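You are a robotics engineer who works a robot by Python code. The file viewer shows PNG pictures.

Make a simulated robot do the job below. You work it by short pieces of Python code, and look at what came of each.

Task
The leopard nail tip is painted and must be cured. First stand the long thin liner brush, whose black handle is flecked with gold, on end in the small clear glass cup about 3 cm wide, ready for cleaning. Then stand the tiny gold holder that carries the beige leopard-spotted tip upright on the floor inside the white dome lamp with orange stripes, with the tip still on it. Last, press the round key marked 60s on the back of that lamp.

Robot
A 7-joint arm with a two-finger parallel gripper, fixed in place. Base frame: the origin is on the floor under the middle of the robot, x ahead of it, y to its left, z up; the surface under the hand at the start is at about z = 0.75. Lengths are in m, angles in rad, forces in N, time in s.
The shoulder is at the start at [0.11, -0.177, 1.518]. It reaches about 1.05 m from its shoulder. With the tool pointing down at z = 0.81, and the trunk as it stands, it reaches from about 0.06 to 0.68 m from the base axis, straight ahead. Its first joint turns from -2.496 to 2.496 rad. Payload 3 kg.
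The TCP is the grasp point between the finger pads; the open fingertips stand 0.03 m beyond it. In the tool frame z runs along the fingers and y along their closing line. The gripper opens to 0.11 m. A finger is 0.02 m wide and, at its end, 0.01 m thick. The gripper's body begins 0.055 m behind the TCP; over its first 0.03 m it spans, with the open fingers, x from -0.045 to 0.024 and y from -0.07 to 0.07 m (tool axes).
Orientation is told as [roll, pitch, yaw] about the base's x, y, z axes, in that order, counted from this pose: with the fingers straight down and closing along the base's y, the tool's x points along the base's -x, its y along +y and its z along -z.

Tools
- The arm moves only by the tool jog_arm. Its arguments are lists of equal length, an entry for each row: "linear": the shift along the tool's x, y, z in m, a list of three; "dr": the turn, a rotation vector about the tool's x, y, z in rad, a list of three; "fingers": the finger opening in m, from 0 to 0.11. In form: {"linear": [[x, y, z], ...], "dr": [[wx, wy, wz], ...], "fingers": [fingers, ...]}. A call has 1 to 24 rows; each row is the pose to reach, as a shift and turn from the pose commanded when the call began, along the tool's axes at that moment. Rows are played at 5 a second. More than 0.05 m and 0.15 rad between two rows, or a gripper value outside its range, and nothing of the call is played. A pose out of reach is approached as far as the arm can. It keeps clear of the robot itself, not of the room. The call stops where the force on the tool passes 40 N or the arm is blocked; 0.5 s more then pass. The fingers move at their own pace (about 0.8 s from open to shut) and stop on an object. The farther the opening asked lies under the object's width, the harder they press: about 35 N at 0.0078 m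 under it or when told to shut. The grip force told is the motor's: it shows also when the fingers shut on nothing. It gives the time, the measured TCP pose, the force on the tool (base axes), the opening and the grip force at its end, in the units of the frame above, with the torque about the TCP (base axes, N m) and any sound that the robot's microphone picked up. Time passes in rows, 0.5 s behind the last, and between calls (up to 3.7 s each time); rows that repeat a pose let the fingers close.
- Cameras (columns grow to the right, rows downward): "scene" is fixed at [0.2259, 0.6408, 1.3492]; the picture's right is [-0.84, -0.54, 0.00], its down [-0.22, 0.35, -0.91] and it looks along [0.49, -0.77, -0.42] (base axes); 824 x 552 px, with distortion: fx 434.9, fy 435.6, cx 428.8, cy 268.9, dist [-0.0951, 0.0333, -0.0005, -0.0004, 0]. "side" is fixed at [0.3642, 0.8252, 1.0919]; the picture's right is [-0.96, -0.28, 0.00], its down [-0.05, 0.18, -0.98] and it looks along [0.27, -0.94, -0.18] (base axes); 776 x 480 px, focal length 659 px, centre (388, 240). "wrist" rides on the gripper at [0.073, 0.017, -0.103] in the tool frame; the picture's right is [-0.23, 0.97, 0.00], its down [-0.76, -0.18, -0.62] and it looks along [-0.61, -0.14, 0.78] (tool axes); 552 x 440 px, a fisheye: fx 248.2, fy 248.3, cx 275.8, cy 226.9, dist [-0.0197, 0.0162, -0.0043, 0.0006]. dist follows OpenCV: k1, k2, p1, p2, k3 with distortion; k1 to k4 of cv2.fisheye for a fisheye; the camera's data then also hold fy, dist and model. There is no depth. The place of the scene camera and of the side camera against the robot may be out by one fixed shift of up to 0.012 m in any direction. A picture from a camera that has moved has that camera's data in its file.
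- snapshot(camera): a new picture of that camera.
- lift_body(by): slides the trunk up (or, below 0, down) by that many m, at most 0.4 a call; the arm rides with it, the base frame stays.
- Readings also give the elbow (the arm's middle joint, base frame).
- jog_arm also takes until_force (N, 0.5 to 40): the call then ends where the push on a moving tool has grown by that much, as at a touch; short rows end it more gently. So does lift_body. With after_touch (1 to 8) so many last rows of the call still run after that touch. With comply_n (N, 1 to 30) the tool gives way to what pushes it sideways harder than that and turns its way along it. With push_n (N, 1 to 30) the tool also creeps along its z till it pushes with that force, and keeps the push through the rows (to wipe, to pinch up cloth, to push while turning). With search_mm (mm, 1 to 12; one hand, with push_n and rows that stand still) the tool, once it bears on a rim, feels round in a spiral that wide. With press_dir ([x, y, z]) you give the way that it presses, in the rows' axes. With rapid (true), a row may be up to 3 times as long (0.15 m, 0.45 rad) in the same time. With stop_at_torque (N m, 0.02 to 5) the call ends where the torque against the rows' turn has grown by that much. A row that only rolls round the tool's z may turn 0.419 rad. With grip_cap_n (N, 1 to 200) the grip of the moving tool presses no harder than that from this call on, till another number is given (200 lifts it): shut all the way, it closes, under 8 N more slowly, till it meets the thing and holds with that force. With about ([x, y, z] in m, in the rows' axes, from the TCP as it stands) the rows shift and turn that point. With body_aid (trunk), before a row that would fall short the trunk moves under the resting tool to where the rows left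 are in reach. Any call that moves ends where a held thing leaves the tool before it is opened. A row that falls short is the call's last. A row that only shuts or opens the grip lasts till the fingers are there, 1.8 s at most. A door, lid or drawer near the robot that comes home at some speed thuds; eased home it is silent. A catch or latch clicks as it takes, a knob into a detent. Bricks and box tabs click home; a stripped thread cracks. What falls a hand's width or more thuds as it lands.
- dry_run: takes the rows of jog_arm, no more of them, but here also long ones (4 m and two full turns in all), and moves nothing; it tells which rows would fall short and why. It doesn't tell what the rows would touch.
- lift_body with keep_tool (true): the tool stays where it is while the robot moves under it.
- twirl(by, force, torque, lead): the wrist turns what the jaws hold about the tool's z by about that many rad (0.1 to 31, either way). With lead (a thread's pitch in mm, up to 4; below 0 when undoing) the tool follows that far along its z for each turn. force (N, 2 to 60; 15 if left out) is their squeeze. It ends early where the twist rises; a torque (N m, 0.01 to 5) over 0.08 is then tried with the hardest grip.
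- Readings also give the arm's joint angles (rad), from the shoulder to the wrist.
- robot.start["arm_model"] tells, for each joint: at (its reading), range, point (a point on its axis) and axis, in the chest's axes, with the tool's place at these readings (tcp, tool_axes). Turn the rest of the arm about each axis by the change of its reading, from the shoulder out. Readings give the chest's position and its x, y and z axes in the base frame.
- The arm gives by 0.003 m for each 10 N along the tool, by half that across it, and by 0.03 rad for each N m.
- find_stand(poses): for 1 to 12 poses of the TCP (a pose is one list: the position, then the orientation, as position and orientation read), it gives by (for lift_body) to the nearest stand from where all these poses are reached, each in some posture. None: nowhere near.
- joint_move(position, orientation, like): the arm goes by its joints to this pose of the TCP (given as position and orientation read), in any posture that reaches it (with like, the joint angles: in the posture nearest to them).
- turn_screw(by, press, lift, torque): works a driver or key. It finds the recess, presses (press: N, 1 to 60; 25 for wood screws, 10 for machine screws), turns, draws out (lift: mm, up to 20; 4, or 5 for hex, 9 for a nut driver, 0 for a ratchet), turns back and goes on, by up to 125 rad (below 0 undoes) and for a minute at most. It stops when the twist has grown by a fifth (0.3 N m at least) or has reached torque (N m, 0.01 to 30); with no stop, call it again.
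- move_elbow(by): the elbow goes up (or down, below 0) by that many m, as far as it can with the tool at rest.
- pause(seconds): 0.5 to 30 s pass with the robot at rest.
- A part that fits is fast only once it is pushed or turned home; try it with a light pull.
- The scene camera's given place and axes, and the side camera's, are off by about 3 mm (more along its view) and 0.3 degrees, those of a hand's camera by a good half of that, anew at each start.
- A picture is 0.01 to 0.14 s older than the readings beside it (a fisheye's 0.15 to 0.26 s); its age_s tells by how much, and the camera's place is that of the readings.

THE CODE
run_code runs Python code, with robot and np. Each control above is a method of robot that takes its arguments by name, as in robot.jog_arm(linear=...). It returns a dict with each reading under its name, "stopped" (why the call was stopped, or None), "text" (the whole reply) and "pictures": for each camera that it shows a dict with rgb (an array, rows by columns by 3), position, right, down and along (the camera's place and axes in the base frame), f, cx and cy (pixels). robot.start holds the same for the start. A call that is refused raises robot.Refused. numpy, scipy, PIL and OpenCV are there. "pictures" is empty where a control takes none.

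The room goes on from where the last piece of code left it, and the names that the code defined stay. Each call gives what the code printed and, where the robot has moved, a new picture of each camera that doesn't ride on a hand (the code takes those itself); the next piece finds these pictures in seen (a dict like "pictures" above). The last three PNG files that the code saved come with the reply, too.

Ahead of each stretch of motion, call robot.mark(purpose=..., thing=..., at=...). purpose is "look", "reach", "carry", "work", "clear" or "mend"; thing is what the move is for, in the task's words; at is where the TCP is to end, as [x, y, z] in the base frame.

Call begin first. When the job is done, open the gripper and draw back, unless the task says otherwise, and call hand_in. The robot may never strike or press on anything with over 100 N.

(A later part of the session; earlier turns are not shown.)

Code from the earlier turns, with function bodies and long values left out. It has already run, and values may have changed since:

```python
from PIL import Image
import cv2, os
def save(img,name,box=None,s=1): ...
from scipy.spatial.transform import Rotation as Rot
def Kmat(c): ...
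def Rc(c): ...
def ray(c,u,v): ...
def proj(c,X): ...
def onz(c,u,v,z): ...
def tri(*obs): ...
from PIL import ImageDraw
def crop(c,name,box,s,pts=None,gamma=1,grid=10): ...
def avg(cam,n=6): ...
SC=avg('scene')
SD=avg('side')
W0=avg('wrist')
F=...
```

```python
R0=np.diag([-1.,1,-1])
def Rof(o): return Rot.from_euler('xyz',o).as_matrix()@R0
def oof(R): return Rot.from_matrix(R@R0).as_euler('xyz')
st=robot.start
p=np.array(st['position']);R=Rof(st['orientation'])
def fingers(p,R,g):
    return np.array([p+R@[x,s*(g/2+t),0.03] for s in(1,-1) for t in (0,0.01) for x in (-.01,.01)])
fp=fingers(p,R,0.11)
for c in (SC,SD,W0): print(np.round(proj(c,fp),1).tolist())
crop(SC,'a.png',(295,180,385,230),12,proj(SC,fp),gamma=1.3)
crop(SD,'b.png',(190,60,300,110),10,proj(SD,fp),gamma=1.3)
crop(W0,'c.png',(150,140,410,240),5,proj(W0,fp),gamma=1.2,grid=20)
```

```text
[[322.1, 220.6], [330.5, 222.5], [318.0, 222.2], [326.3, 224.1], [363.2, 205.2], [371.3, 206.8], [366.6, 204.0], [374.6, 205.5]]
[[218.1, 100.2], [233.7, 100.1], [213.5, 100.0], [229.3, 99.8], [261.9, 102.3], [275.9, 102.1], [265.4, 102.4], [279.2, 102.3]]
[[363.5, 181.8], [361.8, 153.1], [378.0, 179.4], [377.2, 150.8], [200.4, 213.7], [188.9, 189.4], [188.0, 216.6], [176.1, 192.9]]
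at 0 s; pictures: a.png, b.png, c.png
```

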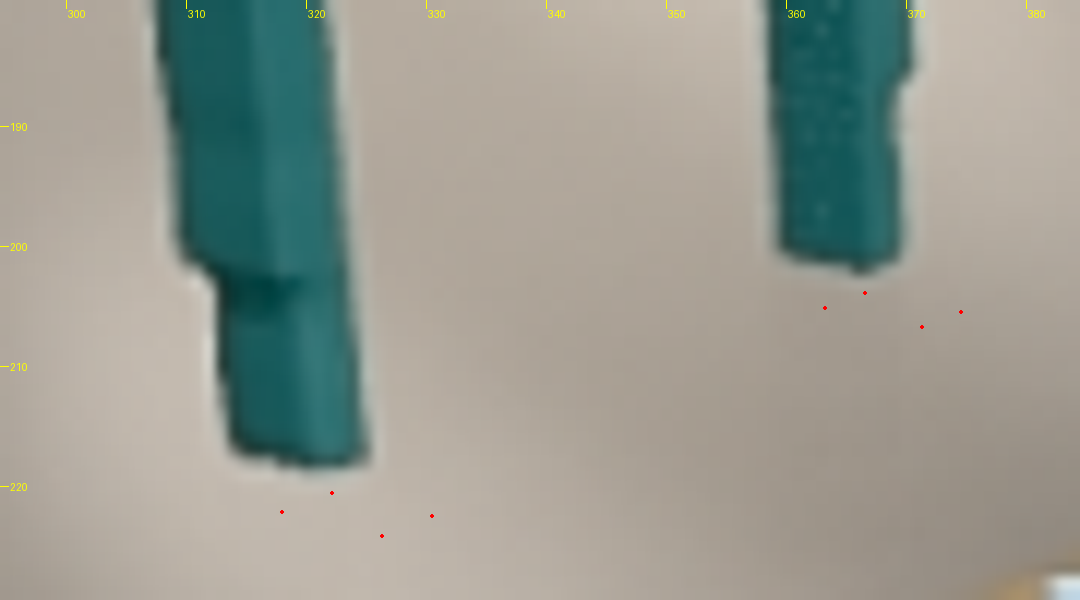

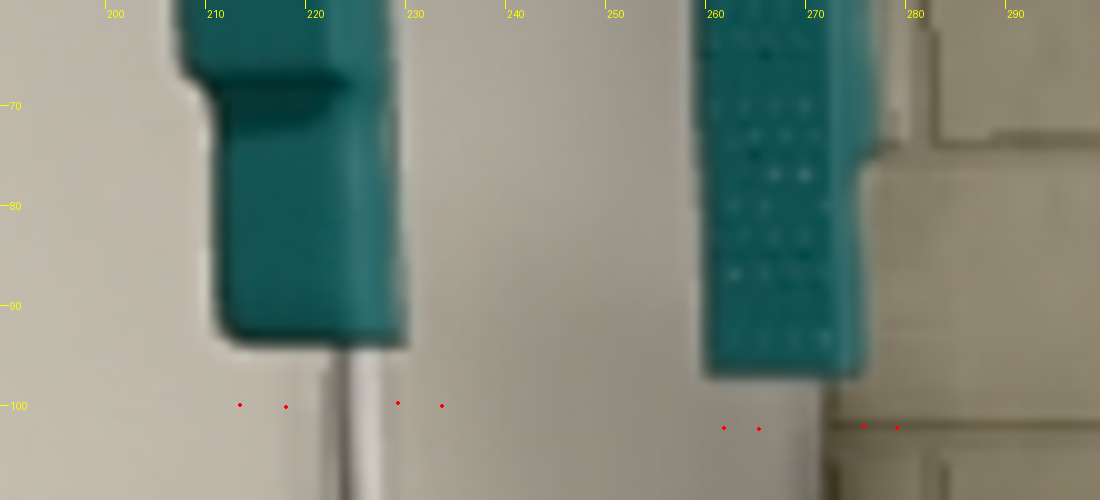

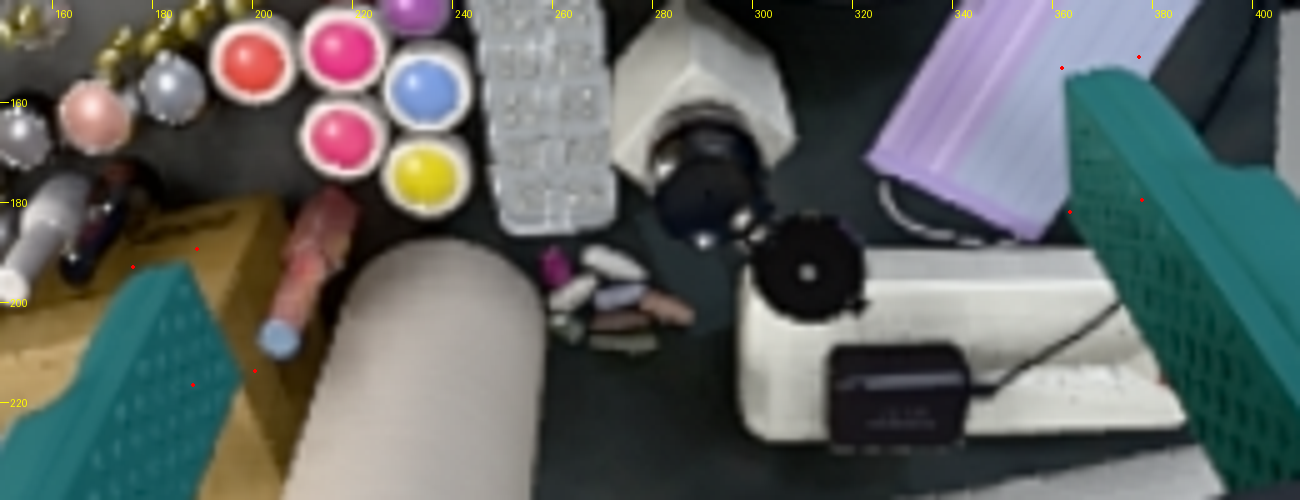

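```python
from scipy.optimize import least_squares
SC['name']='scene';SD['name']='side';W0['name']='wrist';W0['tp']=p.copy();W0['tR']=R.copy()
CAL=np.zeros(21)
def corr(c,x=None):
    x=CAL if x is None else x
    d=dict(c); n=c['name']
    if n=='wrist':
        dt=c['tR']@x[15:18]; dr=c['tR']@x[18:21]
    else:
        i=3 if n=='scene' else 9
        dt=x[:3]+x[i:i+3]; dr=x[i+3:i+6]
    Q=Rot.from_rotvec(dr).as_matrix()
    U,_,Vt=np.linalg.svd(Rc(c)); M=Q@U@Vt
    d['position']=np.array(c['position'])+dt; d['right'],d['down'],d['along']=M.T
    return d
SIG=np.r_[[.006]*3,[.003]*3,[.004]*3,[.003]*3,[.004]*3,[.0017]*3,[.003]*3]
KN=[(SC,fp[1],325.3,218.0),(SC,fp[2],313.5,217.5),(SC,fp[4],359.1,200.6),(SC,fp[5],366.6,202.2),(SC,fp[7],369.8,201),
(SD,fp[1],230.3,94.2),(SD,fp[2],210.8,94),(SD,fp[4],259.7,97.2),(SD,fp[7],276,97.2),
(W0,fp[0],363.7,181.5),(W0,fp[1],362.8,154.3),(W0,fp[4],197.8,215.5),(W0,fp[5],186.8,192)]
F.update({'b1':[(SC,330.5,162.7),(SD,242,9.7),(W0,424,255)],'b2':[(SC,339.3,160.5),(SD,250.5,12),(W0,350,271.2)],
'b3':[(SC,358.8,155.5),(SD,270,18),(W0,171.2,295)],'b4':[(SC,366.6,153.8),(SD,277.2,20.7),(W0,123.5,297.5)]})
def BA(skip=('cupbot',),verbose=True):
    global CAL
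    ks=[k for k in F if k not in skip]
    X0=np.concatenate([tri(*[(corr(c),u,v) for c,u,v in F[k]])[0] for k in ks])
    def res(z):
        x=z[:21]; out=[x/SIG]; cc={}
        def g(c):
            if id(c) not in cc: cc[id(c)]=corr(c,x)
            return cc[id(c)]
        for c,X,u,v in KN: out.append((proj(g(c),X)[0]-[u,v])/0.7)
        for i,k in enumerate(ks):
            for c,u,v in F[k]: out.append((proj(g(c),z[21+3*i:24+3*i])[0]-[u,v])/0.5)
        return np.concatenate(out)
    s=least_squares(res,np.r_[CAL,X0],loss='soft_l1',x_scale=0.003)
    CAL=s.x[:21]
    if verbose: print(CAL.reshape(-1,3),np.sqrt(np.mean(s.fun**2)))
    PT={}
    for k in F:
        X,e=tri(*[(corr(c),u,v) for c,u,v in F[k]]); PT[k]=X
        if verbose: print(k,X,[a.tolist() for a in e])
    return PT
PT=BA()
print([np.round(proj(corr(c),X)[0]-[u,v],1).tolist() for c,X,u,v in KN])
```

```text
[[-0.0029 -0.0027 -0.0069]
 [-0.0002 -0.0023 -0.0003]
 [ 0.0019  0.0024 -0.0023]
 [-0.0005  0.0013 -0.0008]
 [-0.0021  0.0008  0.0004]
 [-0.0003  0.0003  0.0024]
 [-0.0021 -0.0012  0.001 ]] 0.4689908309123041
butt [ 0.5472 -0.3254  0.7566] [[0.1, -0.2], [-0.4, 0.3], [-0.1, -0.2]]
ferrule_end [ 0.5439 -0.1699  0.754 ] [[-0.2, 0.8], [0.0, -0.7], [-0.4, 0.1]]
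ferrule_start [ 0.5439 -0.2059  0.7551] [[-0.0, 0.1], [-0.2, -0.0], [-0.2, -0.1]]
holderbase [ 0.6409 -0.2535  0.7534] [[-0.1, 0.0], [-0.1, 0.0], [-0.2, -0.1]]
tip [ 0.6409 -0.2537  0.7731] [[-0.1, -0.2], [-0.1, 0.3], [-0.1, -0.2]]
blackbottletop [ 0.7071 -0.2576  0.8201] [[0.1, 0.2], [0.1, -0.3], [0.2, 0.2]]
spraytop [ 0.7555 -0.5633  0.8709] [[0.1, 0.2], [0.1, -0.3], [0.2, 0.1]]
cuptop [ 0.7684 -0.5011  0.7848] [[-0.2, -0.2], [0.3, 0.3], [-0.0, -0.0]]
cupbot [ 0.7708 -0.5083  0.7533] [[-0.0, 1.1], [0.1, -1.0], [-0.2, 0.5]]
captop [ 0.7329 -0.4676  0.7796] [[-0.1, 0.3], [0.2, -0.3], [-0.0, 0.2]]
reddot [ 0.6311 -0.4164  0.7595] [[0.1, 0.1], [-0.2, -0.1], [-0.0, -0.0]]
key60 [0.7567 0.2372 0.8222] [[0.3, -0.1], [0.0, 0.2], [0.2, 0.2]]
keyB [0.8076 0.2145 0.8273] [[0.1, -0.3], [-0.1, 0.4], [0.1, -0.0]]
disp_top_near [0.7691 0.2297 0.8297] [[-0.2, 0.2], [0.0, -0.3], [-0.2, -0.1]]
disp_top_far [0.7922 0.2175 0.8347] [[-0.1, -0.1], [0.3, 0.1], [0.0, 0.1]]
disp_bot_near [0.7756 0.2397 0.8181] [[-0.0, 0.1], [-0.1, -0.2], [-0.1, -0.0]]
disp_bot_far [0.799  0.2272 0.8231] [[0.1, -0.3], [-0.1, 0.4], [0.1, -0.1]]
corner_near [0.6452 0.15   0.7537] [[0.1, -0.3], [-0.4, 0.5], [-0.0, -0.2]]
s1 [0.6915 0.1515 0.8453] [[0.1, 0.2], [-0.2, -0.3], [0.0, 0.0]]
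s2 [0.7013 0.1765 0.8458] [[0.1, 0.1], [0.6, -0.1], [0.3, 0.4]]
s3 [0.7173 0.1965 0.8453] [[0.1, -0.0], [0.3, 0.1], [0.2, 0.3]]
s4 [0.7396 0.2092 0.8442] [[-0.0, 0.2], [-0.0, -0.3], [-0.1, -0.0]]
b1 [0.7343 0.1248 1.204 ] [[-0.0, -0.0], [-0.1, -0.1], [-0.3, -0.5]]
b2 [0.7341 0.1045 1.2043] [[-0.1, -0.1], [0.2, 0.1], [-0.0, -0.1]]
b3 [0.7336 0.0557 1.2046] [[-0.0, 0.1], [0.0, -0.1], [-0.1, 0.2]]
b4 [0.7338 0.0349 1.2042] [[-0.2, 0.1], [0.1, -0.0], [-0.9, 0.1]]
[[0.2, -0.3], [-0.6, -0.1], [-0.2, 0.1], [0.4, -0.0], [0.6, -0.1], [0.2, -0.1], [-0.5, -0.0], [-0.5, 0.0], [0.6, 0.1], [0.0, 1.5], [-0.8, -0.4], [0.9, 0.1], [0.0, -1.0]]
at 0 s; pictures: none, as the robot has not moved
```

```python
sc,sd,w0=corr(SC),corr(SD),corr(W0)
crop(SC,'a.png',(395,180,515,300),8,gamma=1.4)
crop(SD,'b.png',(270,165,420,300),7,gamma=1.4)
crop(W0,'c.png',(0,150,130,300),7,gamma=1.3)
print('tip ends',onz(w0,110.5,94.5,0.772),onz(w0,107,109.2,0.774))
print('brush tip',onz(w0,134.5,40.6,0.753))
print('table edge',onz(w0,120,31,0.75),onz(w0,78,58.7,0.75),onz(sc,513,349,0.75),onz(sc,373,531,0.75))
```

```text
tip ends [ 0.6286 -0.2429  0.772 ] [ 0.6543 -0.2651  0.774 ]
brush tip [ 0.5432 -0.1559  0.753 ]
table edge [ 0.5036 -0.1827  0.75  ] [ 0.5001 -0.312   0.75  ] [ 0.5023 -0.174   0.75  ] [0.4966 0.3507 0.75  ]
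at 0 s; pictures: a.png, b.png, c.png
```

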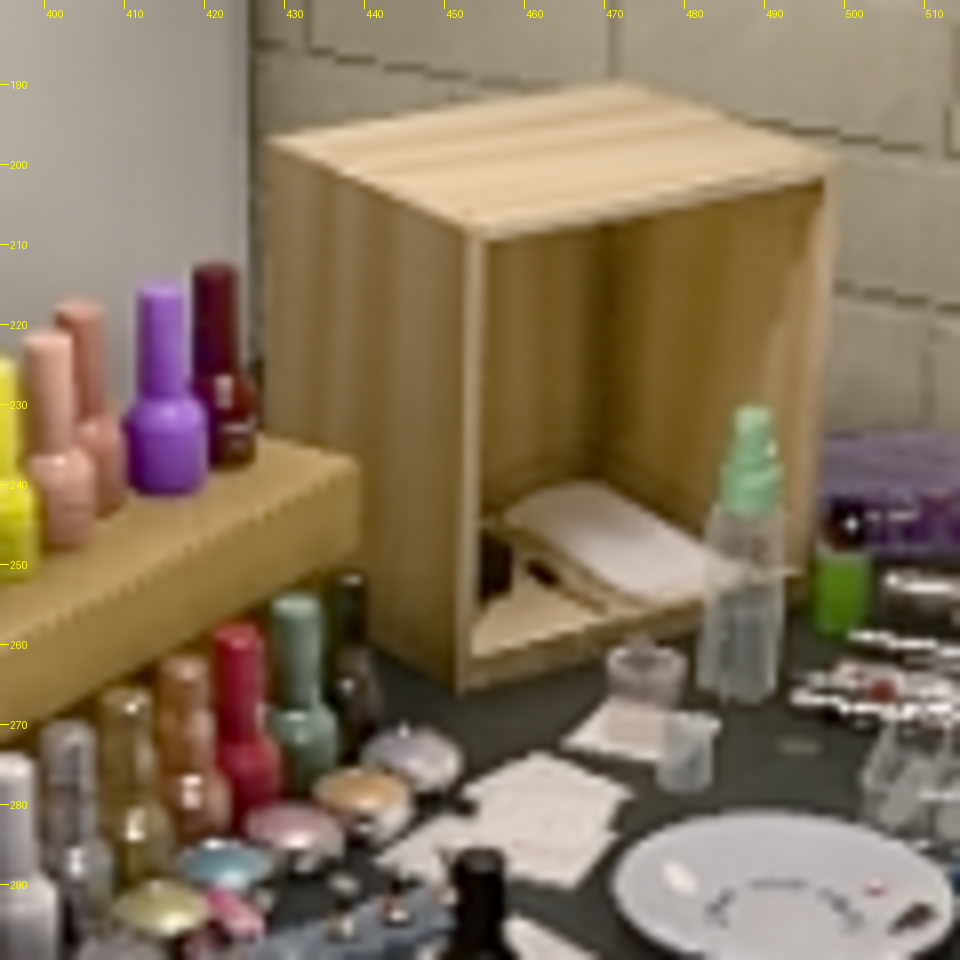

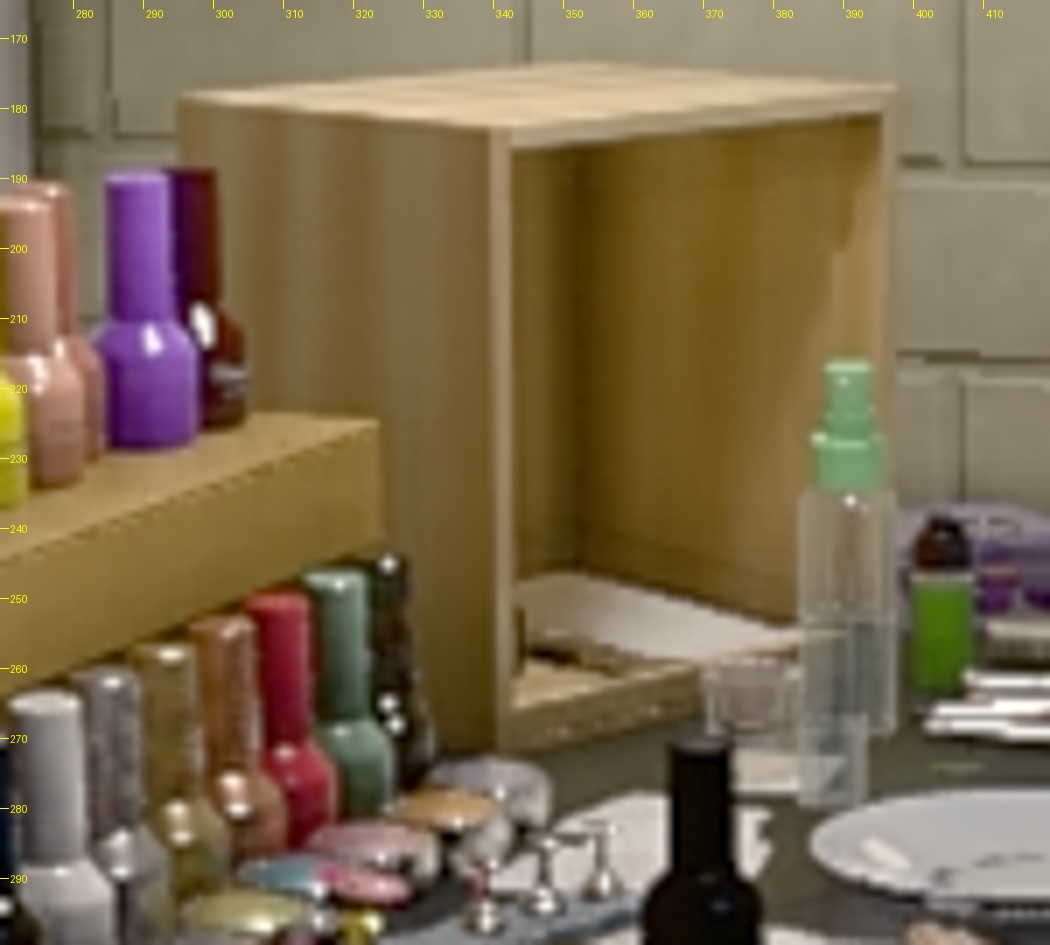

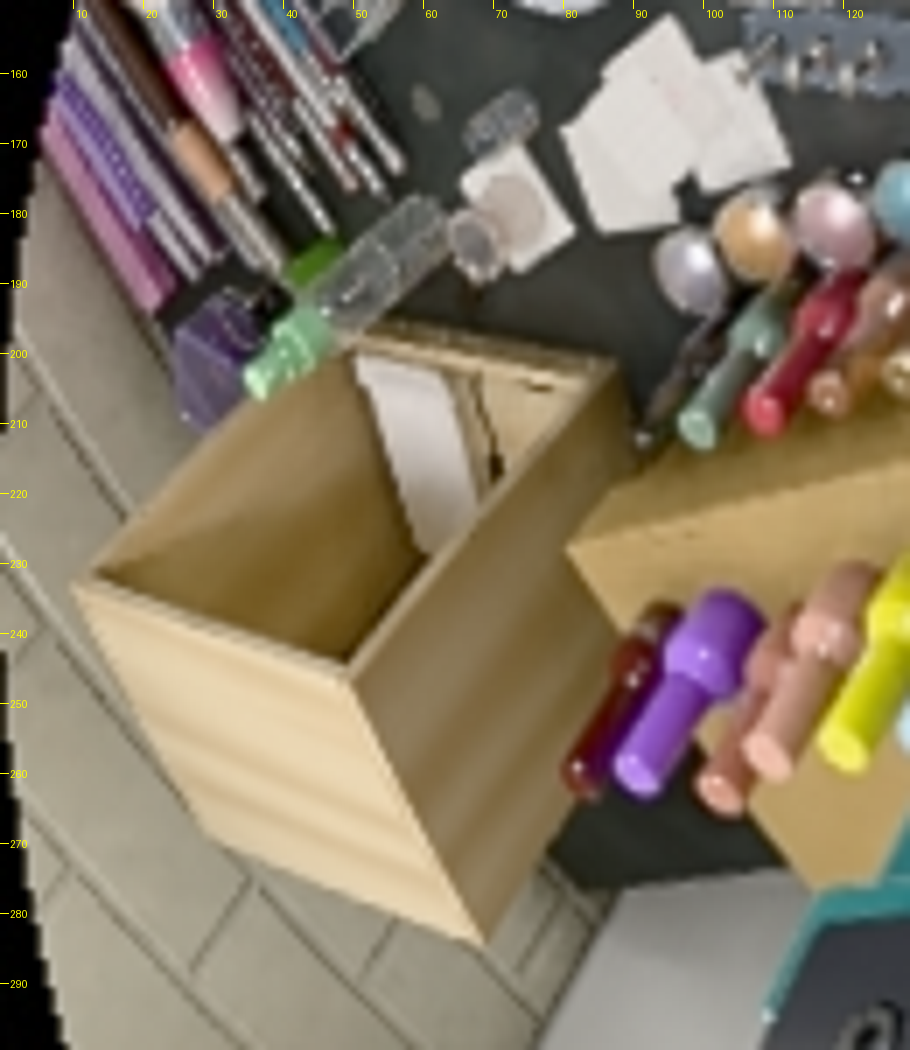

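```python
F.update({'crateA':[(SC,452.8,207.8),(SD,340,182.8),(W0,49.5,247)],'crateB':[(SC,499,199.4),(SD,397.7,177),(W0,10,233.5)],
'crateC':[(SC,427.8,197.3),(SD,295,177.9),(W0,68.3,284.3)],'shelfA':[(SC,439.2,237.2),(SD,323.5,224.6),(W0,80.3,227.6)],
'purple':[(SC,414.5,215.5),(SD,289.3,189.8),(W0,90.5,259.8)],'green':[(SC,431.3,254.7),(SD,317.5,246.8),(W0,99.2,211)],
'tipA':[(SC,479.3,312),(SD,412,301),(W0,110.5,95)],'tipB':[(SC,472.7,307.5),(SD,399,297.5),(W0,107,109)]})
PT=BA(verbose=False); print(CAL.reshape(-1,3))
for k in ['butt','ferrule_end','ferrule_start','cuptop','holderbase','crateA','crateB','crateC','shelfA','purple','green','tipA','tipB','key60','keyB']: print(k,PT[k])
def unit(v): v=np.array(v,float); return v/np.linalg.norm(v)
def frame(z,xh):
    z=unit(z); x=unit(np.array(xh)-np.dot(xh,z)*z); return np.array([x,np.cross(z,x),z]).T
def hp(head,pitch,camtop=True):
    h=np.radians(head);q=np.radians(pitch)
    z=np.array([np.cos(h)*np.cos(q),np.sin(h)*np.cos(q),-np.sin(q)])
    x=np.array([np.cos(h)*np.sin(q),np.sin(h)*np.sin(q),np.cos(q)])
    return frame(z,x if camtop else -x)
def fs(*poses):
    r=robot.find_stand(poses=[list(map(float,np.r_[p,oof(R)])) for p,R in poses]); return r
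Rg=hp(-89,60); pg=np.array([0.545,-0.225,0.754])-0.027*Rg[:,2]
print(fs((pg,Rg)))
Rh=hp(-41,30); ph=np.array([0.641,-0.2535,0.76])-0.024*Rh[:,2]
print(fs((ph,Rh))['text'])
Rl=hp(50,30); pl=np.array([0.735,0.132,0.765])-0.024*Rl[:,2]
print(fs((pl,Rl))['text'])
Rp=hp(-15,30,False); pp=np.array([0.769,-0.48,0.87])-0.027*Rp[:,2]
print(fs((pp,Rp))['text'])
a=PT['disp_top_near']-PT['disp_bot_near']+PT['disp_top_far']-PT['disp_bot_far']; b=PT['disp_top_far']-PT['disp_top_near']+PT['disp_bot_far']-PT['disp_bot_near']
print('display normal',unit(np.cross(a,b)))
for u in [(0.2,0.75,0.63),(0,0.5,0.8),(0,0,1),(-0.3,0.5,0.8),(-0.5,0.5,0.7),(-0.65,0.3,0.7),(-0.3,0,0.95)]:
    Rk=frame(-np.array(u),[-1,0,0]); print(u,fs((PT['key60']-0.03*Rk[:,2],Rk))['text'])
```

```text
[[-0.0027 -0.0025 -0.0069]
 [ 0.0001 -0.002  -0.0007]
 [ 0.0017  0.0022 -0.0033]
 [-0.0007  0.0011 -0.0005]
 [-0.0017  0.0011  0.0004]
 [-0.0003  0.0003  0.0024]
 [-0.0019 -0.0013  0.0007]]
butt [ 0.5472 -0.326   0.7562]
ferrule_end [ 0.5438 -0.1702  0.7537]
ferrule_start [ 0.5439 -0.2063  0.7548]
cuptop [ 0.7687 -0.5024  0.7841]
holderbase [ 0.641  -0.2539  0.7531]
crateA [ 0.8502 -0.4974  0.9491]
crateB [ 0.7702 -0.6668  0.9486]
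crateC [ 0.9797 -0.5579  0.9504]
shelfA [ 0.8695 -0.449   0.8648]
purple [ 0.9152 -0.3819  0.944 ]
green [ 0.8591 -0.3867  0.83  ]
tipA [ 0.6277 -0.2449  0.7736]
tipB [ 0.6547 -0.2652  0.7719]
key60 [0.7567 0.2372 0.8222]
keyB [0.8076 0.2144 0.8273]
{'stopped': None, 'text': 'by: -0.1', 'by': -0.1, 'pictures': {}}
by: -0.1
by: -0.2
by: -0.1
display normal [0.2125 0.6812 0.7005]
(0.2, 0.75, 0.63) by: None
(0, 0.5, 0.8) by: None
(0, 0, 1) by: None
(-0.3, 0.5, 0.8) by: None
(-0.5, 0.5, 0.7) by: None
(-0.65, 0.3, 0.7) by: -0.5
(-0.3, 0, 0.95) by: None
at 0 s; pictures: scene, side
```

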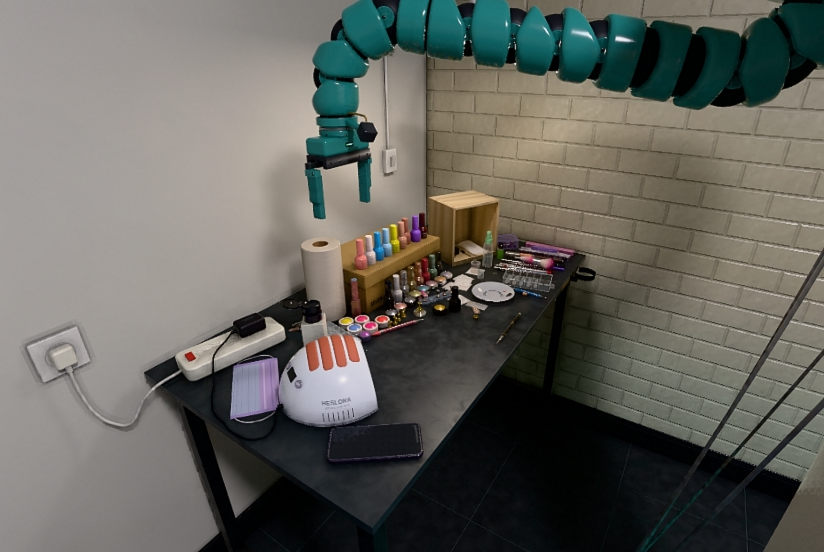

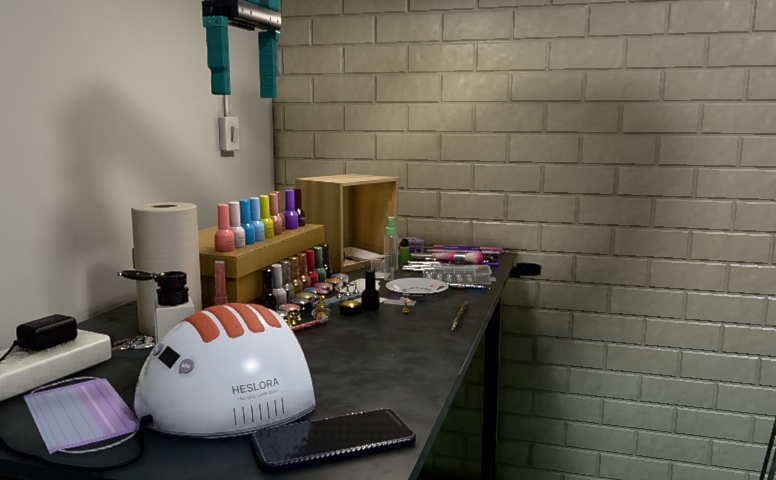

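```python
sc,sd,w0=corr(SC),corr(SD),corr(W0)
for a_,b_ in zip([(311.5,57.2),(328.5,60.5),(342.8,68.8),(352.8,81.5)],[(284,107.3),(296.3,118.2),(309.7,125),(325,126.8)]):
    A=onz(w0,*a_,0.845);B=onz(w0,*b_,0.845); print(A,B,(A+B)/2,np.degrees(np.arctan2(*(B-A)[1::-1])))
print('corners',onz(w0,260.7,108.5,0.754),onz(w0,298.7,35.5,0.754))
# silhouettes
sil=[(sd,u,v) for u,v in [(134.5,400),(138,378),(145,361),(153,348),(162,336.5),(171,328),(181,320.5),(200,310.5),(222,304.5),(245,302.8),(268,308.5),(280,316.5)]]+\
 [(sc,u,v) for u,v in [(278.5,394),(279.5,381),(284,367),(292,355.5),(302,346.5),(315,339.5),(327,335.7),(341,334.3)]]+\
 [(w0,u,v) for u,v in [(320,35.5),(333,39.5),(346,47),(357,57.5),(365,71),(369.5,87),(369,101),(362,117),(352,128),(340,135),(325,139),(310,139),(295,136),(280,128.5)]]
surf=[PT[k] for k in ['disp_top_near','disp_top_far','disp_bot_near','disp_bot_far','s1','s2','s3','s4','corner_near']]
def ell(x):
    c=x[:3]; Rz=Rot.from_euler('z',x[3]).as_matrix(); return c,Rz,x[4:7]
def res(x):
    c,Rz,ax=ell(x); o=[]
    for cam,u,v in sil:
        p_,d=ray(cam,u,v); p_=(Rz.T@(p_-c))/ax; d=unit((Rz.T@d)/ax)
        o.append((np.linalg.norm(p_-d*(p_@d))-1)*0.1)
    for X in surf: o.append((np.linalg.norm(Rz.T@(X-c)/ax)-1)*0.1)
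    o.append((x[3]-np.radians(50))*0.1)
    return np.array(o)
s=least_squares(res,[0.75,0.15,0.76,np.radians(50),0.11,0.095,0.1]); EL=s.x; print(EL,np.degrees(EL[3]),np.round(s.fun*1000,1))
c,Rz,ax=ell(EL)
for k in ['key60','keyB','disp_top_near']:
    q=Rz.T@(PT[k]-c); print(k,q,np.linalg.norm(q/ax),unit(Rz@(q/ax**2)))
AM=robot.start['arm_model']; CH0=np.array(robot.start['chest position']); CA=np.array(robot.start['chest axes']).T
q0=np.array(AM['at']); QR=np.array(AM['range'])
def fk(q,dz=0,pts=False):
    Rm=np.eye(3);t=np.zeros(3);P=[]
    for i in range(7):
        pt=np.array(AM['point'][i]); P.append(CH0+[0,0,dz]+CA@(Rm@pt+t))
        Q=Rot.from_rotvec(np.array(AM['axis'][i])*(q[i]-q0[i])).as_matrix()
        t=Rm@(pt-Q@pt)+t; Rm=Rm@Q
    p_=CH0+[0,0,dz]+CA@(Rm@np.array(AM['tcp'])+t); R_=CA@Rm@np.array(AM['tool_axes']).T
    return (p_,R_,np.array(P)) if pts else (p_,R_)
print(fk(q0,pts=True))
```

```text
[0.6914 0.1515 0.845 ] [0.7637 0.0929 0.845 ] [0.7276 0.1222 0.845 ] -38.99479745693683
[0.7005 0.1762 0.845 ] [0.7859 0.1082 0.845 ] [0.7432 0.1422 0.845 ] -38.57126654821688
[0.7168 0.1962 0.845 ] [0.8017 0.1273 0.845 ] [0.7592 0.1618 0.845 ] -39.08328111730187
[0.7395 0.2091 0.845 ] [0.8094 0.1518 0.845 ] [0.7744 0.1805 0.845 ] -39.38361162019504
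corners [0.7732 0.0474 0.754 ] [0.6457 0.1498 0.754 ]
[0.7513 0.1531 0.7498 0.8755 0.1122 0.1038 0.1149] 50.16335619177253 [-0.4  0.2 -0.  -0.2 -0.  -0.1 -0.2 -0.1  0.   1.3  1.1 -1.  -0.1  0.5  1.3  0.8  0.3 -0.4  0.   1.2  0.1  0.5  0.7  0.7  0.1  0.3  0.3 -0.8 -0.8
 -1.  -0.8 -0.8  0.2  0.3 -0.5  0.5  0.7  1.2  0.1 -1.1 -1.4 -1.9 -1.   0.3]
key60 [0.068  0.0497 0.0724] 0.9969952604519436 [-0.0092  0.7912  0.6115]
keyB [ 0.0831 -0.004   0.0775] 1.0026368067710982 [0.5104 0.5465 0.664 ]
disp_top_near [0.0702 0.0353 0.0799] 0.9952678474371852 [0.1187 0.7202 0.6835]
(array([0.755 , 0.0792, 1.1442]), array([[-1.    ,  0.0008,  0.0011],
       [ 0.0008,  1.    , -0.0005],
       [-0.0011, -0.0005, -1.    ]]), array([[ 0.1096, -0.178 ,  1.5182],
       [ 0.2026, -0.1603,  1.3516],
       [ 0.327 , -0.128 ,  1.3706],
       [ 0.5593, -0.0153,  1.4062],
       [ 0.6175,  0.0129,  1.4144],
       [ 0.7548,  0.0793,  1.3392],
       [ 0.7549,  0.0793,  1.2792]]))
at 0 s; pictures: none, as the robot has not moved
```

```python
SCL=np.array([np.linalg.norm(a) for a in AM['axis']])
def ik(p_,R_,qs,dz,q3=None,wreg=0.002):
    def f(q):
        a,b=fk(q,dz); o=[(a-p_),0.3*Rot.from_matrix(b@R_.T).as_rotvec()]
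        o.append([(q[2]-q3)] if q3 is not None else wreg*(q-qs)*SCL)
        return np.concatenate(o)
    s=least_squares(f,np.clip(qs,QR[:,0]+1e-4,QR[:,1]-1e-4),bounds=(QR[:,0],QR[:,1]),max_nfev=60)
    return s.x,np.linalg.norm(s.fun[:6])
rng=np.random.default_rng(0)
def postures(p_,R_,dz,q3s=(-0.45,0,0.45),n=8):
    out=[]
    for q3 in q3s:
        for i in range(n):
            qs=rng.uniform(QR[:,0],QR[:,1]); qs[0]=rng.uniform(-1,1); qs[2]=q3
            q,e=ik(p_,R_,qs,dz,q3)
            if e<1e-3 and not any(np.abs(q-o).max()<0.05 for o in out): out.append(q)
    return out
def show(nm,p_,R_,dz):
    for q in postures(p_,R_,dz):
        P=fk(q,dz,True)[2]; print(nm,dz,np.round(q,2),'elb',np.round(P[3],2),'wr',np.round(P[5],2))
import time; t=time.time()
for dz in (0,-0.15):
    show('brush',pg,Rg,dz); show('cup',pp,Rp,dz); show('hold',ph,Rh,dz); show('lamp',pl,Rl,dz)
print(time.time()-t)
def rows_to(poses,base):
    p0,R0_=base
    lin=[(R0_.T@(np.array(a)-p0)).tolist() for a,b,g in poses]
    dr=[Rot.from_matrix(R0_.T@b).as_rotvec().tolist() for a,b,g in poses]
    return dict(linear=lin,dr=dr,fingers=[float(g) for a,b,g in poses])
CUR=(np.array(robot.start['position']),Rof(robot.start['orientation']))
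print(robot.dry_run(**rows_to([(pg+[0,0.03,0.07],Rg,0.04),(pg,Rg,0.04)],CUR)))
```

```text
brush 0 [ 0.52  0.29 -0.45 -0.16 -1.21 -0.38 -0.35] elb [ 0.49 -0.15  1.16] wr [ 0.54 -0.11  0.95]
brush 0 [ 0.51  0.08 -0.45  0.22 -1.42 -0.47 -1.45] elb [ 0.36 -0.07  1.07] wr [ 0.54 -0.11  0.95]
brush 0 [-0.01  0.11 -0.    0.18  2.55  0.37  1.84] elb [ 0.32 -0.17  0.98] wr [ 0.54 -0.11  0.95]
brush 0 [-0.3   0.35  0.   -0.2  -0.94 -0.21 -0.41] elb [ 0.52 -0.04  1.16] wr [ 0.54 -0.11  0.95]
brush 0 [-1.04  0.22  0.45 -0.02  0.2  -0.34 -1.39] elb [ 0.42 -0.04  1.12] wr [ 0.54 -0.11  0.95]
brush 0 [-0.96  0.07  0.45  0.24  0.43 -0.55 -1.07] elb [ 0.36 -0.17  1.07] wr [ 0.54 -0.11  0.95]
cup 0 [ 0.35  0.21 -0.    0.11 -2.06  0.03  2.01] elb [ 0.42 -0.28  1.04] wr [ 0.58 -0.43  0.98]
cup 0 [ 0.57  0.2   0.    0.29  0.39 -0.25 -0.45] elb [ 0.38 -0.34  1.03] wr [ 0.58 -0.43  0.98]
hold 0 [ 0.14  0.09 -0.    0.18  1.64  0.16  1.81] elb [ 0.31 -0.2   0.98] wr [ 0.5  -0.13  0.87]
hold 0 [-0.33  0.09  0.    0.23 -1.17 -0.32 -1.48] elb [ 0.3  -0.1   0.98] wr [ 0.5  -0.13  0.87]
brush -0.15 [ 0.18  0.12 -0.45  0.43 -1.46 -0.6  -2.06] elb [ 0.34 -0.    0.93] wr [ 0.54 -0.11  0.95]
brush -0.15 [ 2.15 -0.41 -0.45  0.24 -0.54  0.18  2.15] elb [ 0.39 -0.14  1.11] wr [ 0.54 -0.11  0.95]
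brush -0.15 [ 0.68  0.01 -0.45  0.3   1.69  0.4   1.33] elb [ 0.32 -0.08  0.91] wr [ 0.54 -0.11  0.95]
brush -0.15 [-0.02  0.13 -0.    0.33  2.61  0.56  1.51] elb [ 0.35 -0.16  0.84] wr [ 0.54 -0.11  0.95]
brush -0.15 [-2.05 -0.22  0.45 -0.01 -1.35  0.38  1.81] elb [ 0.32 -0.16  0.97] wr [ 0.54 -0.11  0.95]
brush -0.15 [-0.78  0.05  0.45  0.24 -2.73  0.5   1.92] elb [ 0.35 -0.22  0.91] wr [ 0.54 -0.11  0.95]
cup -0.15 [ 1.16  0.49 -0.45 -0.14  0.36  0.04 -0.44] elb [ 0.46 -0.45  1.17] wr [ 0.58 -0.43  0.98]
cup -0.15 [ 1.17  0.16 -0.45  0.14  2.76  0.11  2.68] elb [ 0.4  -0.31  0.94] wr [ 0.58 -0.43  0.98]
cup -0.15 [ 0.44  0.52  0.   -0.24 -0.37  0.15  0.25] elb [ 0.55 -0.38  1.2 ] wr [ 0.58 -0.43  0.98]
cup -0.15 [ 0.45  0.22  0.    0.23 -2.83  0.19  2.78] elb [ 0.41 -0.31  0.89] wr [ 0.58 -0.43  0.98]
cup -0.15 [ 0.55  0.22  0.    0.44  0.25 -0.46 -0.2 ] elb [ 0.39 -0.34  0.89] wr [ 0.58 -0.43  0.98]
cup -0.15 [-0.34  0.2   0.45  0.1  -1.77  0.12  2.42] elb [ 0.42 -0.28  0.96] wr [ 0.58 -0.43  0.98]
cup -0.15 [-0.32  0.41  0.45 -0.1  -1.2   0.14  1.28] elb [ 0.52 -0.25  1.1 ] wr [ 0.58 -0.43  0.98]
cup -0.15 [ 0.04  0.2   0.45  0.36  0.74 -0.35  0.09] elb [ 0.36 -0.38  0.96] wr [ 0.58 -0.43  0.98]
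hold -0.15 [ 0.97 -0.1  -0.45  0.31  1.13  0.01  1.01] elb [ 0.29 -0.06  0.92] wr [ 0.5  -0.13  0.87]
hold -0.15 [ 1.63 -0.28 -0.45  0.09  2.38 -0.25 -1.05] elb [ 0.33 -0.07  1.01] wr [ 0.5  -0.13  0.87]
hold -0.15 [ 0.3   0.05 -0.45  0.41 -1.36 -0.27 -2.62] elb [ 0.31 -0.02  0.91] wr [ 0.5  -0.13  0.87]
hold -0.15 [0.08 0.07 0.   0.33 2.3  0.25 1.04] elb [ 0.28 -0.18  0.82] wr [ 0.5  -0.13  0.87]
hold -0.15 [-0.28  0.07  0.    0.47 -0.83 -0.47 -2.32] elb [ 0.28 -0.12  0.82] wr [ 0.5  -0.13  0.87]
hold -0.15 [-1.88 -0.25  0.45  0.05 -2.34  0.2   1.94] elb [ 0.33 -0.22  0.99] wr [ 0.5  -0.13  0.87]
hold -0.15 [-0.66  0.4   0.45 -0.26  0.45  0.21 -3.  ] elb [ 0.52 -0.11  1.09] wr [ 0.5  -0.13  0.87]
hold -0.15 [-0.84 -0.02  0.45  0.42 -0.15 -0.55 -1.56] elb [ 0.31 -0.25  0.91] wr [ 0.5  -0.13  0.87]
lamp -0.15 [ 0.56  0.23 -0.45  0.08  0.32 -0.19  1.93] elb [ 0.46 -0.15  0.98] wr [ 0.61 -0.01  0.87]
lamp -0.15 [ 0.38  0.16 -0.45  0.04 -2.77  0.06 -1.36] elb [ 0.4  -0.07  0.94] wr [ 0.61 -0.01  0.87]
lamp -0.15 [-0.19  0.19  0.    0.34  0.66 -0.36  2.41] elb [ 0.41 -0.11  0.87] wr [ 0.61 -0.01  0.87]
lamp -0.15 [-0.44  0.2  -0.    0.18 -2.21  0.16 -1.1 ] elb [ 0.39 -0.04  0.88] wr [ 0.61 -0.01  0.87]
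lamp -0.15 [-0.86  0.2   0.45  0.13  1.72 -0.27  1.85] elb [ 0.43 -0.11  0.96] wr [ 0.61 -0.01  0.87]
lamp -0.15 [-0.88  0.36  0.45 -0.2   2.08 -0.37  0.67] elb [ 0.48 -0.03  1.06] wr [ 0.61 -0.01  0.87]
10.243218660354614
{'stopped': None, 'text': 'every row is in reach', 'every row is in reach': '', 'pictures': {}}
at 0 s; pictures: scene, side
```

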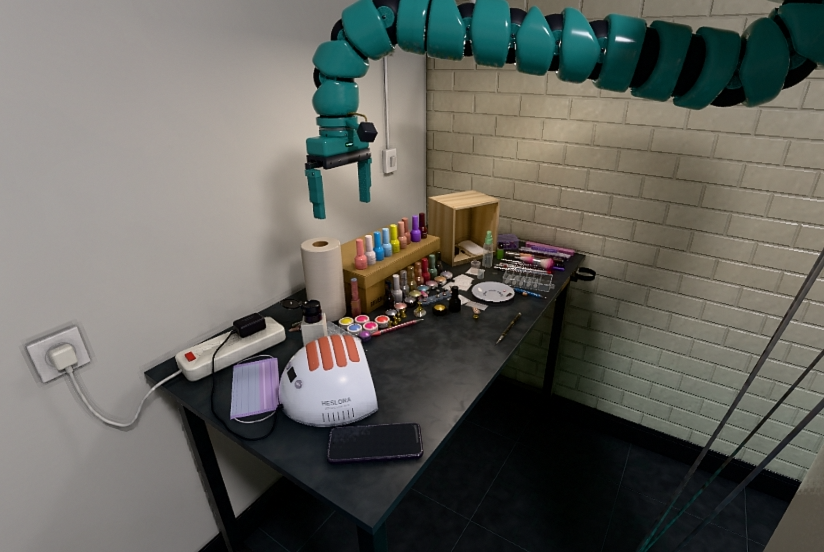

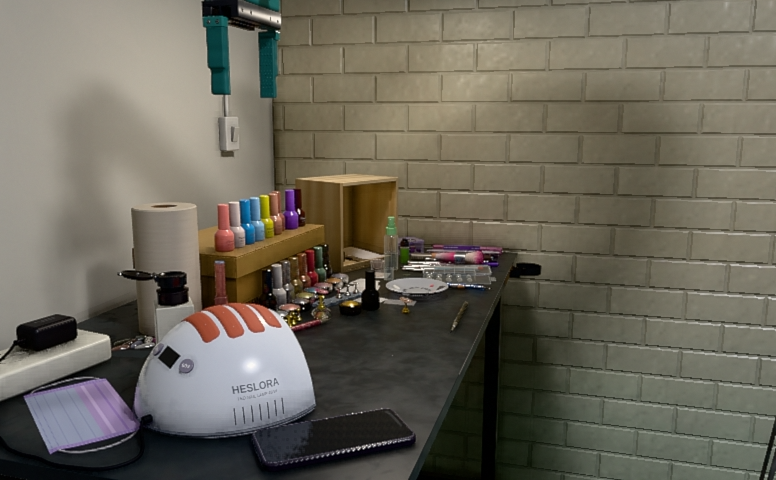

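```python
def rx(a): c,s=np.cos(a),np.sin(a); return np.array([[1,0,0],[0,c,-s],[0,s,c]])
def ry(a): c,s=np.cos(a),np.sin(a); return np.array([[c,0,s],[0,1,0],[-s,0,c]])
def rz(a): c,s=np.cos(a),np.sin(a); return np.array([[c,-s,0],[s,c,0],[0,0,1]])
LP=np.array([0.0845,0.0652,0.0592,0.06,0.135])
def fk(q,dz=0,pts=False,L=None):
    L=LP if L is None else L
    M=CA.copy(); t=CH0+[0,0,dz]+CA@np.array(AM['point'][0]); P=[t]
    seq=[(rz(-q[0]),L[0])]+[(ry(-q[1]),L[1])]*3+[(rx(-q[2]),L[1])]*2+[(ry(-q[3]),L[1])]*4+[(rz(-q[4]),L[2])]+[(ry(-q[5]),L[1])]*2+[(ry(-q[5]),L[3]),(rz(-q[6]),L[4])]
    for Q,l in seq:
        M=M@Q; t=t-l*M[:,2]; P.append(t)
    return (t,M@R0,np.array(P)) if pts else (t,M@R0)
a,b,P=fk(q0,0,True); print(a,oof(b)); print(((P-CH0)@CA)[[0,3,5,9,10,13,14,15]]-np.array(AM['point']+[AM['tcp']]))
for dz in (0,-0.1,-0.2):
    show('brush',pg,Rg,dz); show('cup',pp,Rp,dz); show('hold',ph,Rh,dz); show('lamp',pl,Rl,dz)
```

```text
[0.7545 0.0796 1.1431] [-0.0003  0.002  -0.0008]
[[ 0.     -0.      0.    ]
 [-0.0003  0.0001  0.0002]
 [-0.0001  0.0001 -0.0001]
 [ 0.0001  0.0001 -0.0006]
 [ 0.0002  0.0002 -0.0008]
 [ 0.0001  0.0003 -0.0012]
 [-0.0001  0.0003 -0.0012]
 [-0.0005  0.0004 -0.0012]]
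brush 0 [ 0.49  0.06 -0.45  0.25 -1.43 -0.46 -1.54] elb [ 0.12 -0.18  1.3 ] wr [ 0.15 -0.17  1.18]
brush 0 [ 0.45  0.46 -0.45 -0.27 -0.89 -0.28 -0.37] elb [ 0.18 -0.21  1.34] wr [ 0.3  -0.24  1.31]
brush 0 [ 0.49  0.06 -0.45  0.25  1.71  0.46  1.6 ] elb [ 0.12 -0.18  1.3 ] wr [ 0.15 -0.17  1.18]
brush 0 [-0.25  0.09 -0.    0.35 -0.52 -0.59 -1.41] elb [ 0.13 -0.17  1.3 ] wr [ 0.16 -0.16  1.18]
brush 0 [-0.25  0.09 -0.    0.35  2.62  0.59  1.73] elb [ 0.13 -0.17  1.3 ] wr [ 0.16 -0.16  1.18]
brush 0 [-0.93  0.44  0.45 -0.25 -0.72 -0.17 -0.9 ] elb [ 0.16 -0.12  1.33] wr [ 0.25 -0.04  1.3 ]
brush 0 [-0.9   0.04  0.45  0.29 -2.69  0.58  2.13] elb [ 0.11 -0.17  1.3 ] wr [ 0.15 -0.18  1.18]
brush 0 [-0.9   0.04  0.45  0.29  0.46 -0.58 -1.01] elb [ 0.11 -0.17  1.3 ] wr [ 0.15 -0.18  1.18]
cup 0 [ 1.3   0.39 -0.45 -0.17  0.02  0.13 -0.37] elb [ 0.13 -0.25  1.33] wr [ 0.19 -0.35  1.28]
cup 0 [ 1.37  0.16 -0.45  0.11 -0.01 -0.1  -0.92] elb [ 0.12 -0.21  1.31] wr [ 0.15 -0.26  1.2 ]
cup 0 [ 0.52  0.17  0.    0.24  0.48 -0.16 -0.56] elb [ 0.14 -0.19  1.31] wr [ 0.19 -0.23  1.19]
cup 0 [ 0.52  0.17 -0.    0.24 -2.66  0.16  2.58] elb [ 0.14 -0.19  1.31] wr [ 0.19 -0.23  1.19]
cup 0 [-0.24  0.41  0.45 -0.19 -0.77  0.22  0.71] elb [ 0.18 -0.16  1.33] wr [ 0.3  -0.16  1.29]
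cup 0 [-0.34  0.16  0.45  0.11  1.62 -0.1  -0.9 ] elb [ 0.14 -0.17  1.31] wr [ 0.2  -0.18  1.2 ]
cup 0 [-0.34  0.16  0.45  0.11 -1.52  0.1   2.24] elb [ 0.14 -0.17  1.31] wr [ 0.2  -0.18  1.2 ]
hold 0 [ 0.74  0.32 -0.45 -0.25 -2.22 -0.43 -0.46] elb [ 0.15 -0.22  1.32] wr [ 0.25 -0.27  1.25]
hold 0 [ 1.07 -0.06 -0.45  0.16  0.18  0.16  1.98] elb [ 0.1  -0.17  1.3 ] wr [ 0.12 -0.13  1.18]
hold 0 [ 0.74  0.32 -0.45 -0.25  0.92  0.43  2.68] elb [ 0.15 -0.22  1.32] wr [ 0.25 -0.27  1.25]
hold 0 [-0.25  0.06 -0.    0.27 -1.15 -0.3  -1.57] elb [ 0.12 -0.18  1.3 ] wr [ 0.14 -0.17  1.18]
hold 0 [-1.49  0.21  0.45 -0.17  2.    0.14  2.67] elb [ 0.11 -0.14  1.31] wr [ 0.15 -0.07  1.21]
hold 0 [-2.07  0.06  0.45 -0.16  0.18 -0.16 -1.16] elb [ 0.1  -0.17  1.3 ] wr [ 0.12 -0.13  1.18]
hold 0 [-1.49  0.21  0.45 -0.17 -1.14 -0.14 -0.48] elb [ 0.11 -0.14  1.31] wr [ 0.15 -0.07  1.21]
brush -0.1 [ 0.2   0.07 -0.45  0.38  1.73  0.55  1.33] elb [ 0.12 -0.18  1.2 ] wr [ 0.15 -0.16  1.08]
brush -0.1 [ 0.2   0.07 -0.45  0.38 -1.41 -0.55 -1.81] elb [ 0.12 -0.18  1.2 ] wr [ 0.15 -0.16  1.08]
cup -0.1 [ 1.1   0.12 -0.45  0.29 -0.18 -0.27 -0.77] elb [ 0.12 -0.2   1.21] wr [ 0.16 -0.23  1.09]
cup -0.1 [ 0.52  0.16 -0.    0.35  0.29 -0.29 -0.33] elb [ 0.14 -0.19  1.21] wr [ 0.19 -0.22  1.09]
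cup -0.1 [ 0.52  0.16  0.    0.35 -2.85  0.29  2.82] elb [ 0.14 -0.19  1.21] wr [ 0.19 -0.22  1.09]
cup -0.1 [-0.08  0.13  0.45  0.28  0.82 -0.2   0.  ] elb [ 0.13 -0.18  1.21] wr [ 0.18 -0.2   1.09]
cup -0.1 [-2.04 -0.12  0.45 -0.29 -0.18  0.27  2.37] elb [ 0.12 -0.2   1.21] wr [ 0.16 -0.23  1.09]
hold -0.1 [ 0.42 -0.03 -0.45  0.35 -1.75 -0.18 -2.15] elb [ 0.1  -0.18  1.2 ] wr [ 0.11 -0.15  1.08]
hold -0.1 [ 0.42 -0.03 -0.45  0.35  1.39  0.18  0.99] elb [ 0.1  -0.18  1.2 ] wr [ 0.11 -0.15  1.08]
hold -0.1 [-0.26  0.02 -0.    0.41 -0.92 -0.38 -1.99] elb [ 0.11 -0.18  1.2 ] wr [ 0.12 -0.18  1.07]
hold -0.1 [-0.26  0.02 -0.    0.41  2.22  0.38  1.15] elb [ 0.11 -0.18  1.2 ] wr [ 0.12 -0.18  1.07]
hold -0.1 [-0.84 -0.05  0.45  0.39 -0.16 -0.5  -1.46] elb [ 0.1  -0.18  1.2 ] wr [ 0.11 -0.22  1.08]
lamp -0.1 [ 0.62  0.16 -0.45  0.1   0.3  -0.2   1.74] elb [ 0.13 -0.2   1.21] wr [ 0.2  -0.21  1.1 ]
lamp -0.1 [ 0.57  0.36 -0.45 -0.13  2.   -0.1   0.46] elb [ 0.16 -0.21  1.22] wr [ 0.27 -0.25  1.16]
lamp -0.1 [ 0.57  0.36 -0.45 -0.13 -1.14  0.1  -2.68] elb [ 0.16 -0.21  1.22] wr [ 0.27 -0.25  1.16]
lamp -0.1 [ 0.62  0.16 -0.45  0.1  -2.84  0.2  -1.4 ] elb [ 0.13 -0.2   1.21] wr [ 0.2  -0.21  1.1 ]
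lamp -0.1 [-0.25  0.49 -0.   -0.3   2.38 -0.28  0.22] elb [ 0.19 -0.16  1.24] wr [ 0.32 -0.13  1.23]
lamp -0.1 [-0.25  0.17  0.    0.24 -2.26  0.24 -1.09] elb [ 0.14 -0.17  1.21] wr [ 0.2  -0.15  1.09]
lamp -0.1 [-0.25  0.49 -0.   -0.3  -0.76  0.28 -2.92] elb [ 0.19 -0.16  1.24] wr [ 0.32 -0.13  1.23]
lamp -0.1 [-0.25  0.17  0.    0.24  0.88 -0.24  2.06] elb [ 0.14 -0.17  1.21] wr [ 0.2  -0.15  1.09]
lamp -0.1 [-1.12  0.16  0.45  0.1  -1.18  0.2  -1.4 ] elb [ 0.12 -0.15  1.21] wr [ 0.17 -0.11  1.1 ]
lamp -0.1 [-1.01  0.41  0.45 -0.19 -1.1   0.3  -2.37] elb [ 0.15 -0.12  1.23] wr [ 0.23 -0.03  1.19]
lamp -0.1 [-1.12  0.16  0.45  0.1   1.96 -0.2   1.74] elb [ 0.12 -0.15  1.21] wr [ 0.17 -0.11  1.1 ]
brush -0.2 [ 0.01  0.11 -0.45  0.46 -1.52 -0.62 -2.03] elb [ 0.13 -0.18  1.11] wr [ 0.17 -0.15  0.99]
brush -0.2 [ 0.01  0.11 -0.45  0.46  1.62  0.62  1.11] elb [ 0.13 -0.18  1.11] wr [ 0.17 -0.15  0.99]
cup -0.2 [ 0.93  0.15 -0.45  0.38 -0.28 -0.37 -0.65] elb [ 0.13 -0.2   1.11] wr [ 0.18 -0.23  0.99]
cup -0.2 [ 0.93  0.15 -0.45  0.38  2.86  0.37  2.49] elb [ 0.13 -0.2   1.11] wr [ 0.18 -0.23  0.99]
cup -0.2 [ 0.52  0.17  0.    0.42  0.24 -0.39 -0.22] elb [ 0.14 -0.19  1.11] wr [ 0.19 -0.23  0.99]
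cup -0.2 [ 0.09  0.15  0.45  0.37  0.76 -0.31  0.12] elb [ 0.14 -0.18  1.11] wr [ 0.19 -0.21  1.  ]
hold -0.2 [ 0.1   0.   -0.45  0.46  1.74  0.26  0.56] elb [ 0.11 -0.18  1.1 ] wr [ 0.11 -0.15  0.98]
hold -0.2 [ 0.1   0.   -0.45  0.46 -1.4  -0.26 -2.59] elb [ 0.11 -0.18  1.1 ] wr [ 0.11 -0.15  0.98]
hold -0.2 [-0.28  0.01 -0.    0.5   2.31  0.46  0.86] elb [ 0.11 -0.18  1.1 ] wr [ 0.12 -0.18  0.97]
hold -0.2 [-0.53 -0.02  0.45  0.51 -0.14 -0.57 -1.74] elb [ 0.11 -0.18  1.1 ] wr [ 0.11 -0.21  0.98]
lamp -0.2 [ 2.29 -0.13 -0.45 -0.28  1.34  0.23 -0.61] elb [ 0.13 -0.16  1.11] wr [ 0.18 -0.14  0.99]
lamp -0.2 [ 0.33  0.11 -0.45  0.3   0.06 -0.36  2.03] elb [ 0.13 -0.19  1.11] wr [ 0.18 -0.17  0.99]
lamp -0.2 [-0.24  0.15  0.    0.35 -2.5   0.34 -0.73] elb [ 0.14 -0.17  1.11] wr [ 0.19 -0.16  0.99]
lamp -0.2 [-0.24  0.15  0.    0.35  0.64 -0.34  2.41] elb [ 0.14 -0.17  1.11] wr [ 0.19 -0.16  0.99]
lamp -0.2 [-0.85  0.13  0.45  0.28 -1.81  0.23 -0.61] elb [ 0.13 -0.16  1.11] wr [ 0.18 -0.14  0.99]
lamp -0.2 [-0.85  0.13  0.45  0.28  1.34 -0.23  2.53] elb [ 0.13 -0.16  1.11] wr [ 0.18 -0.14  0.99]
at 0 s; pictures: none, as the robot has not moved
```

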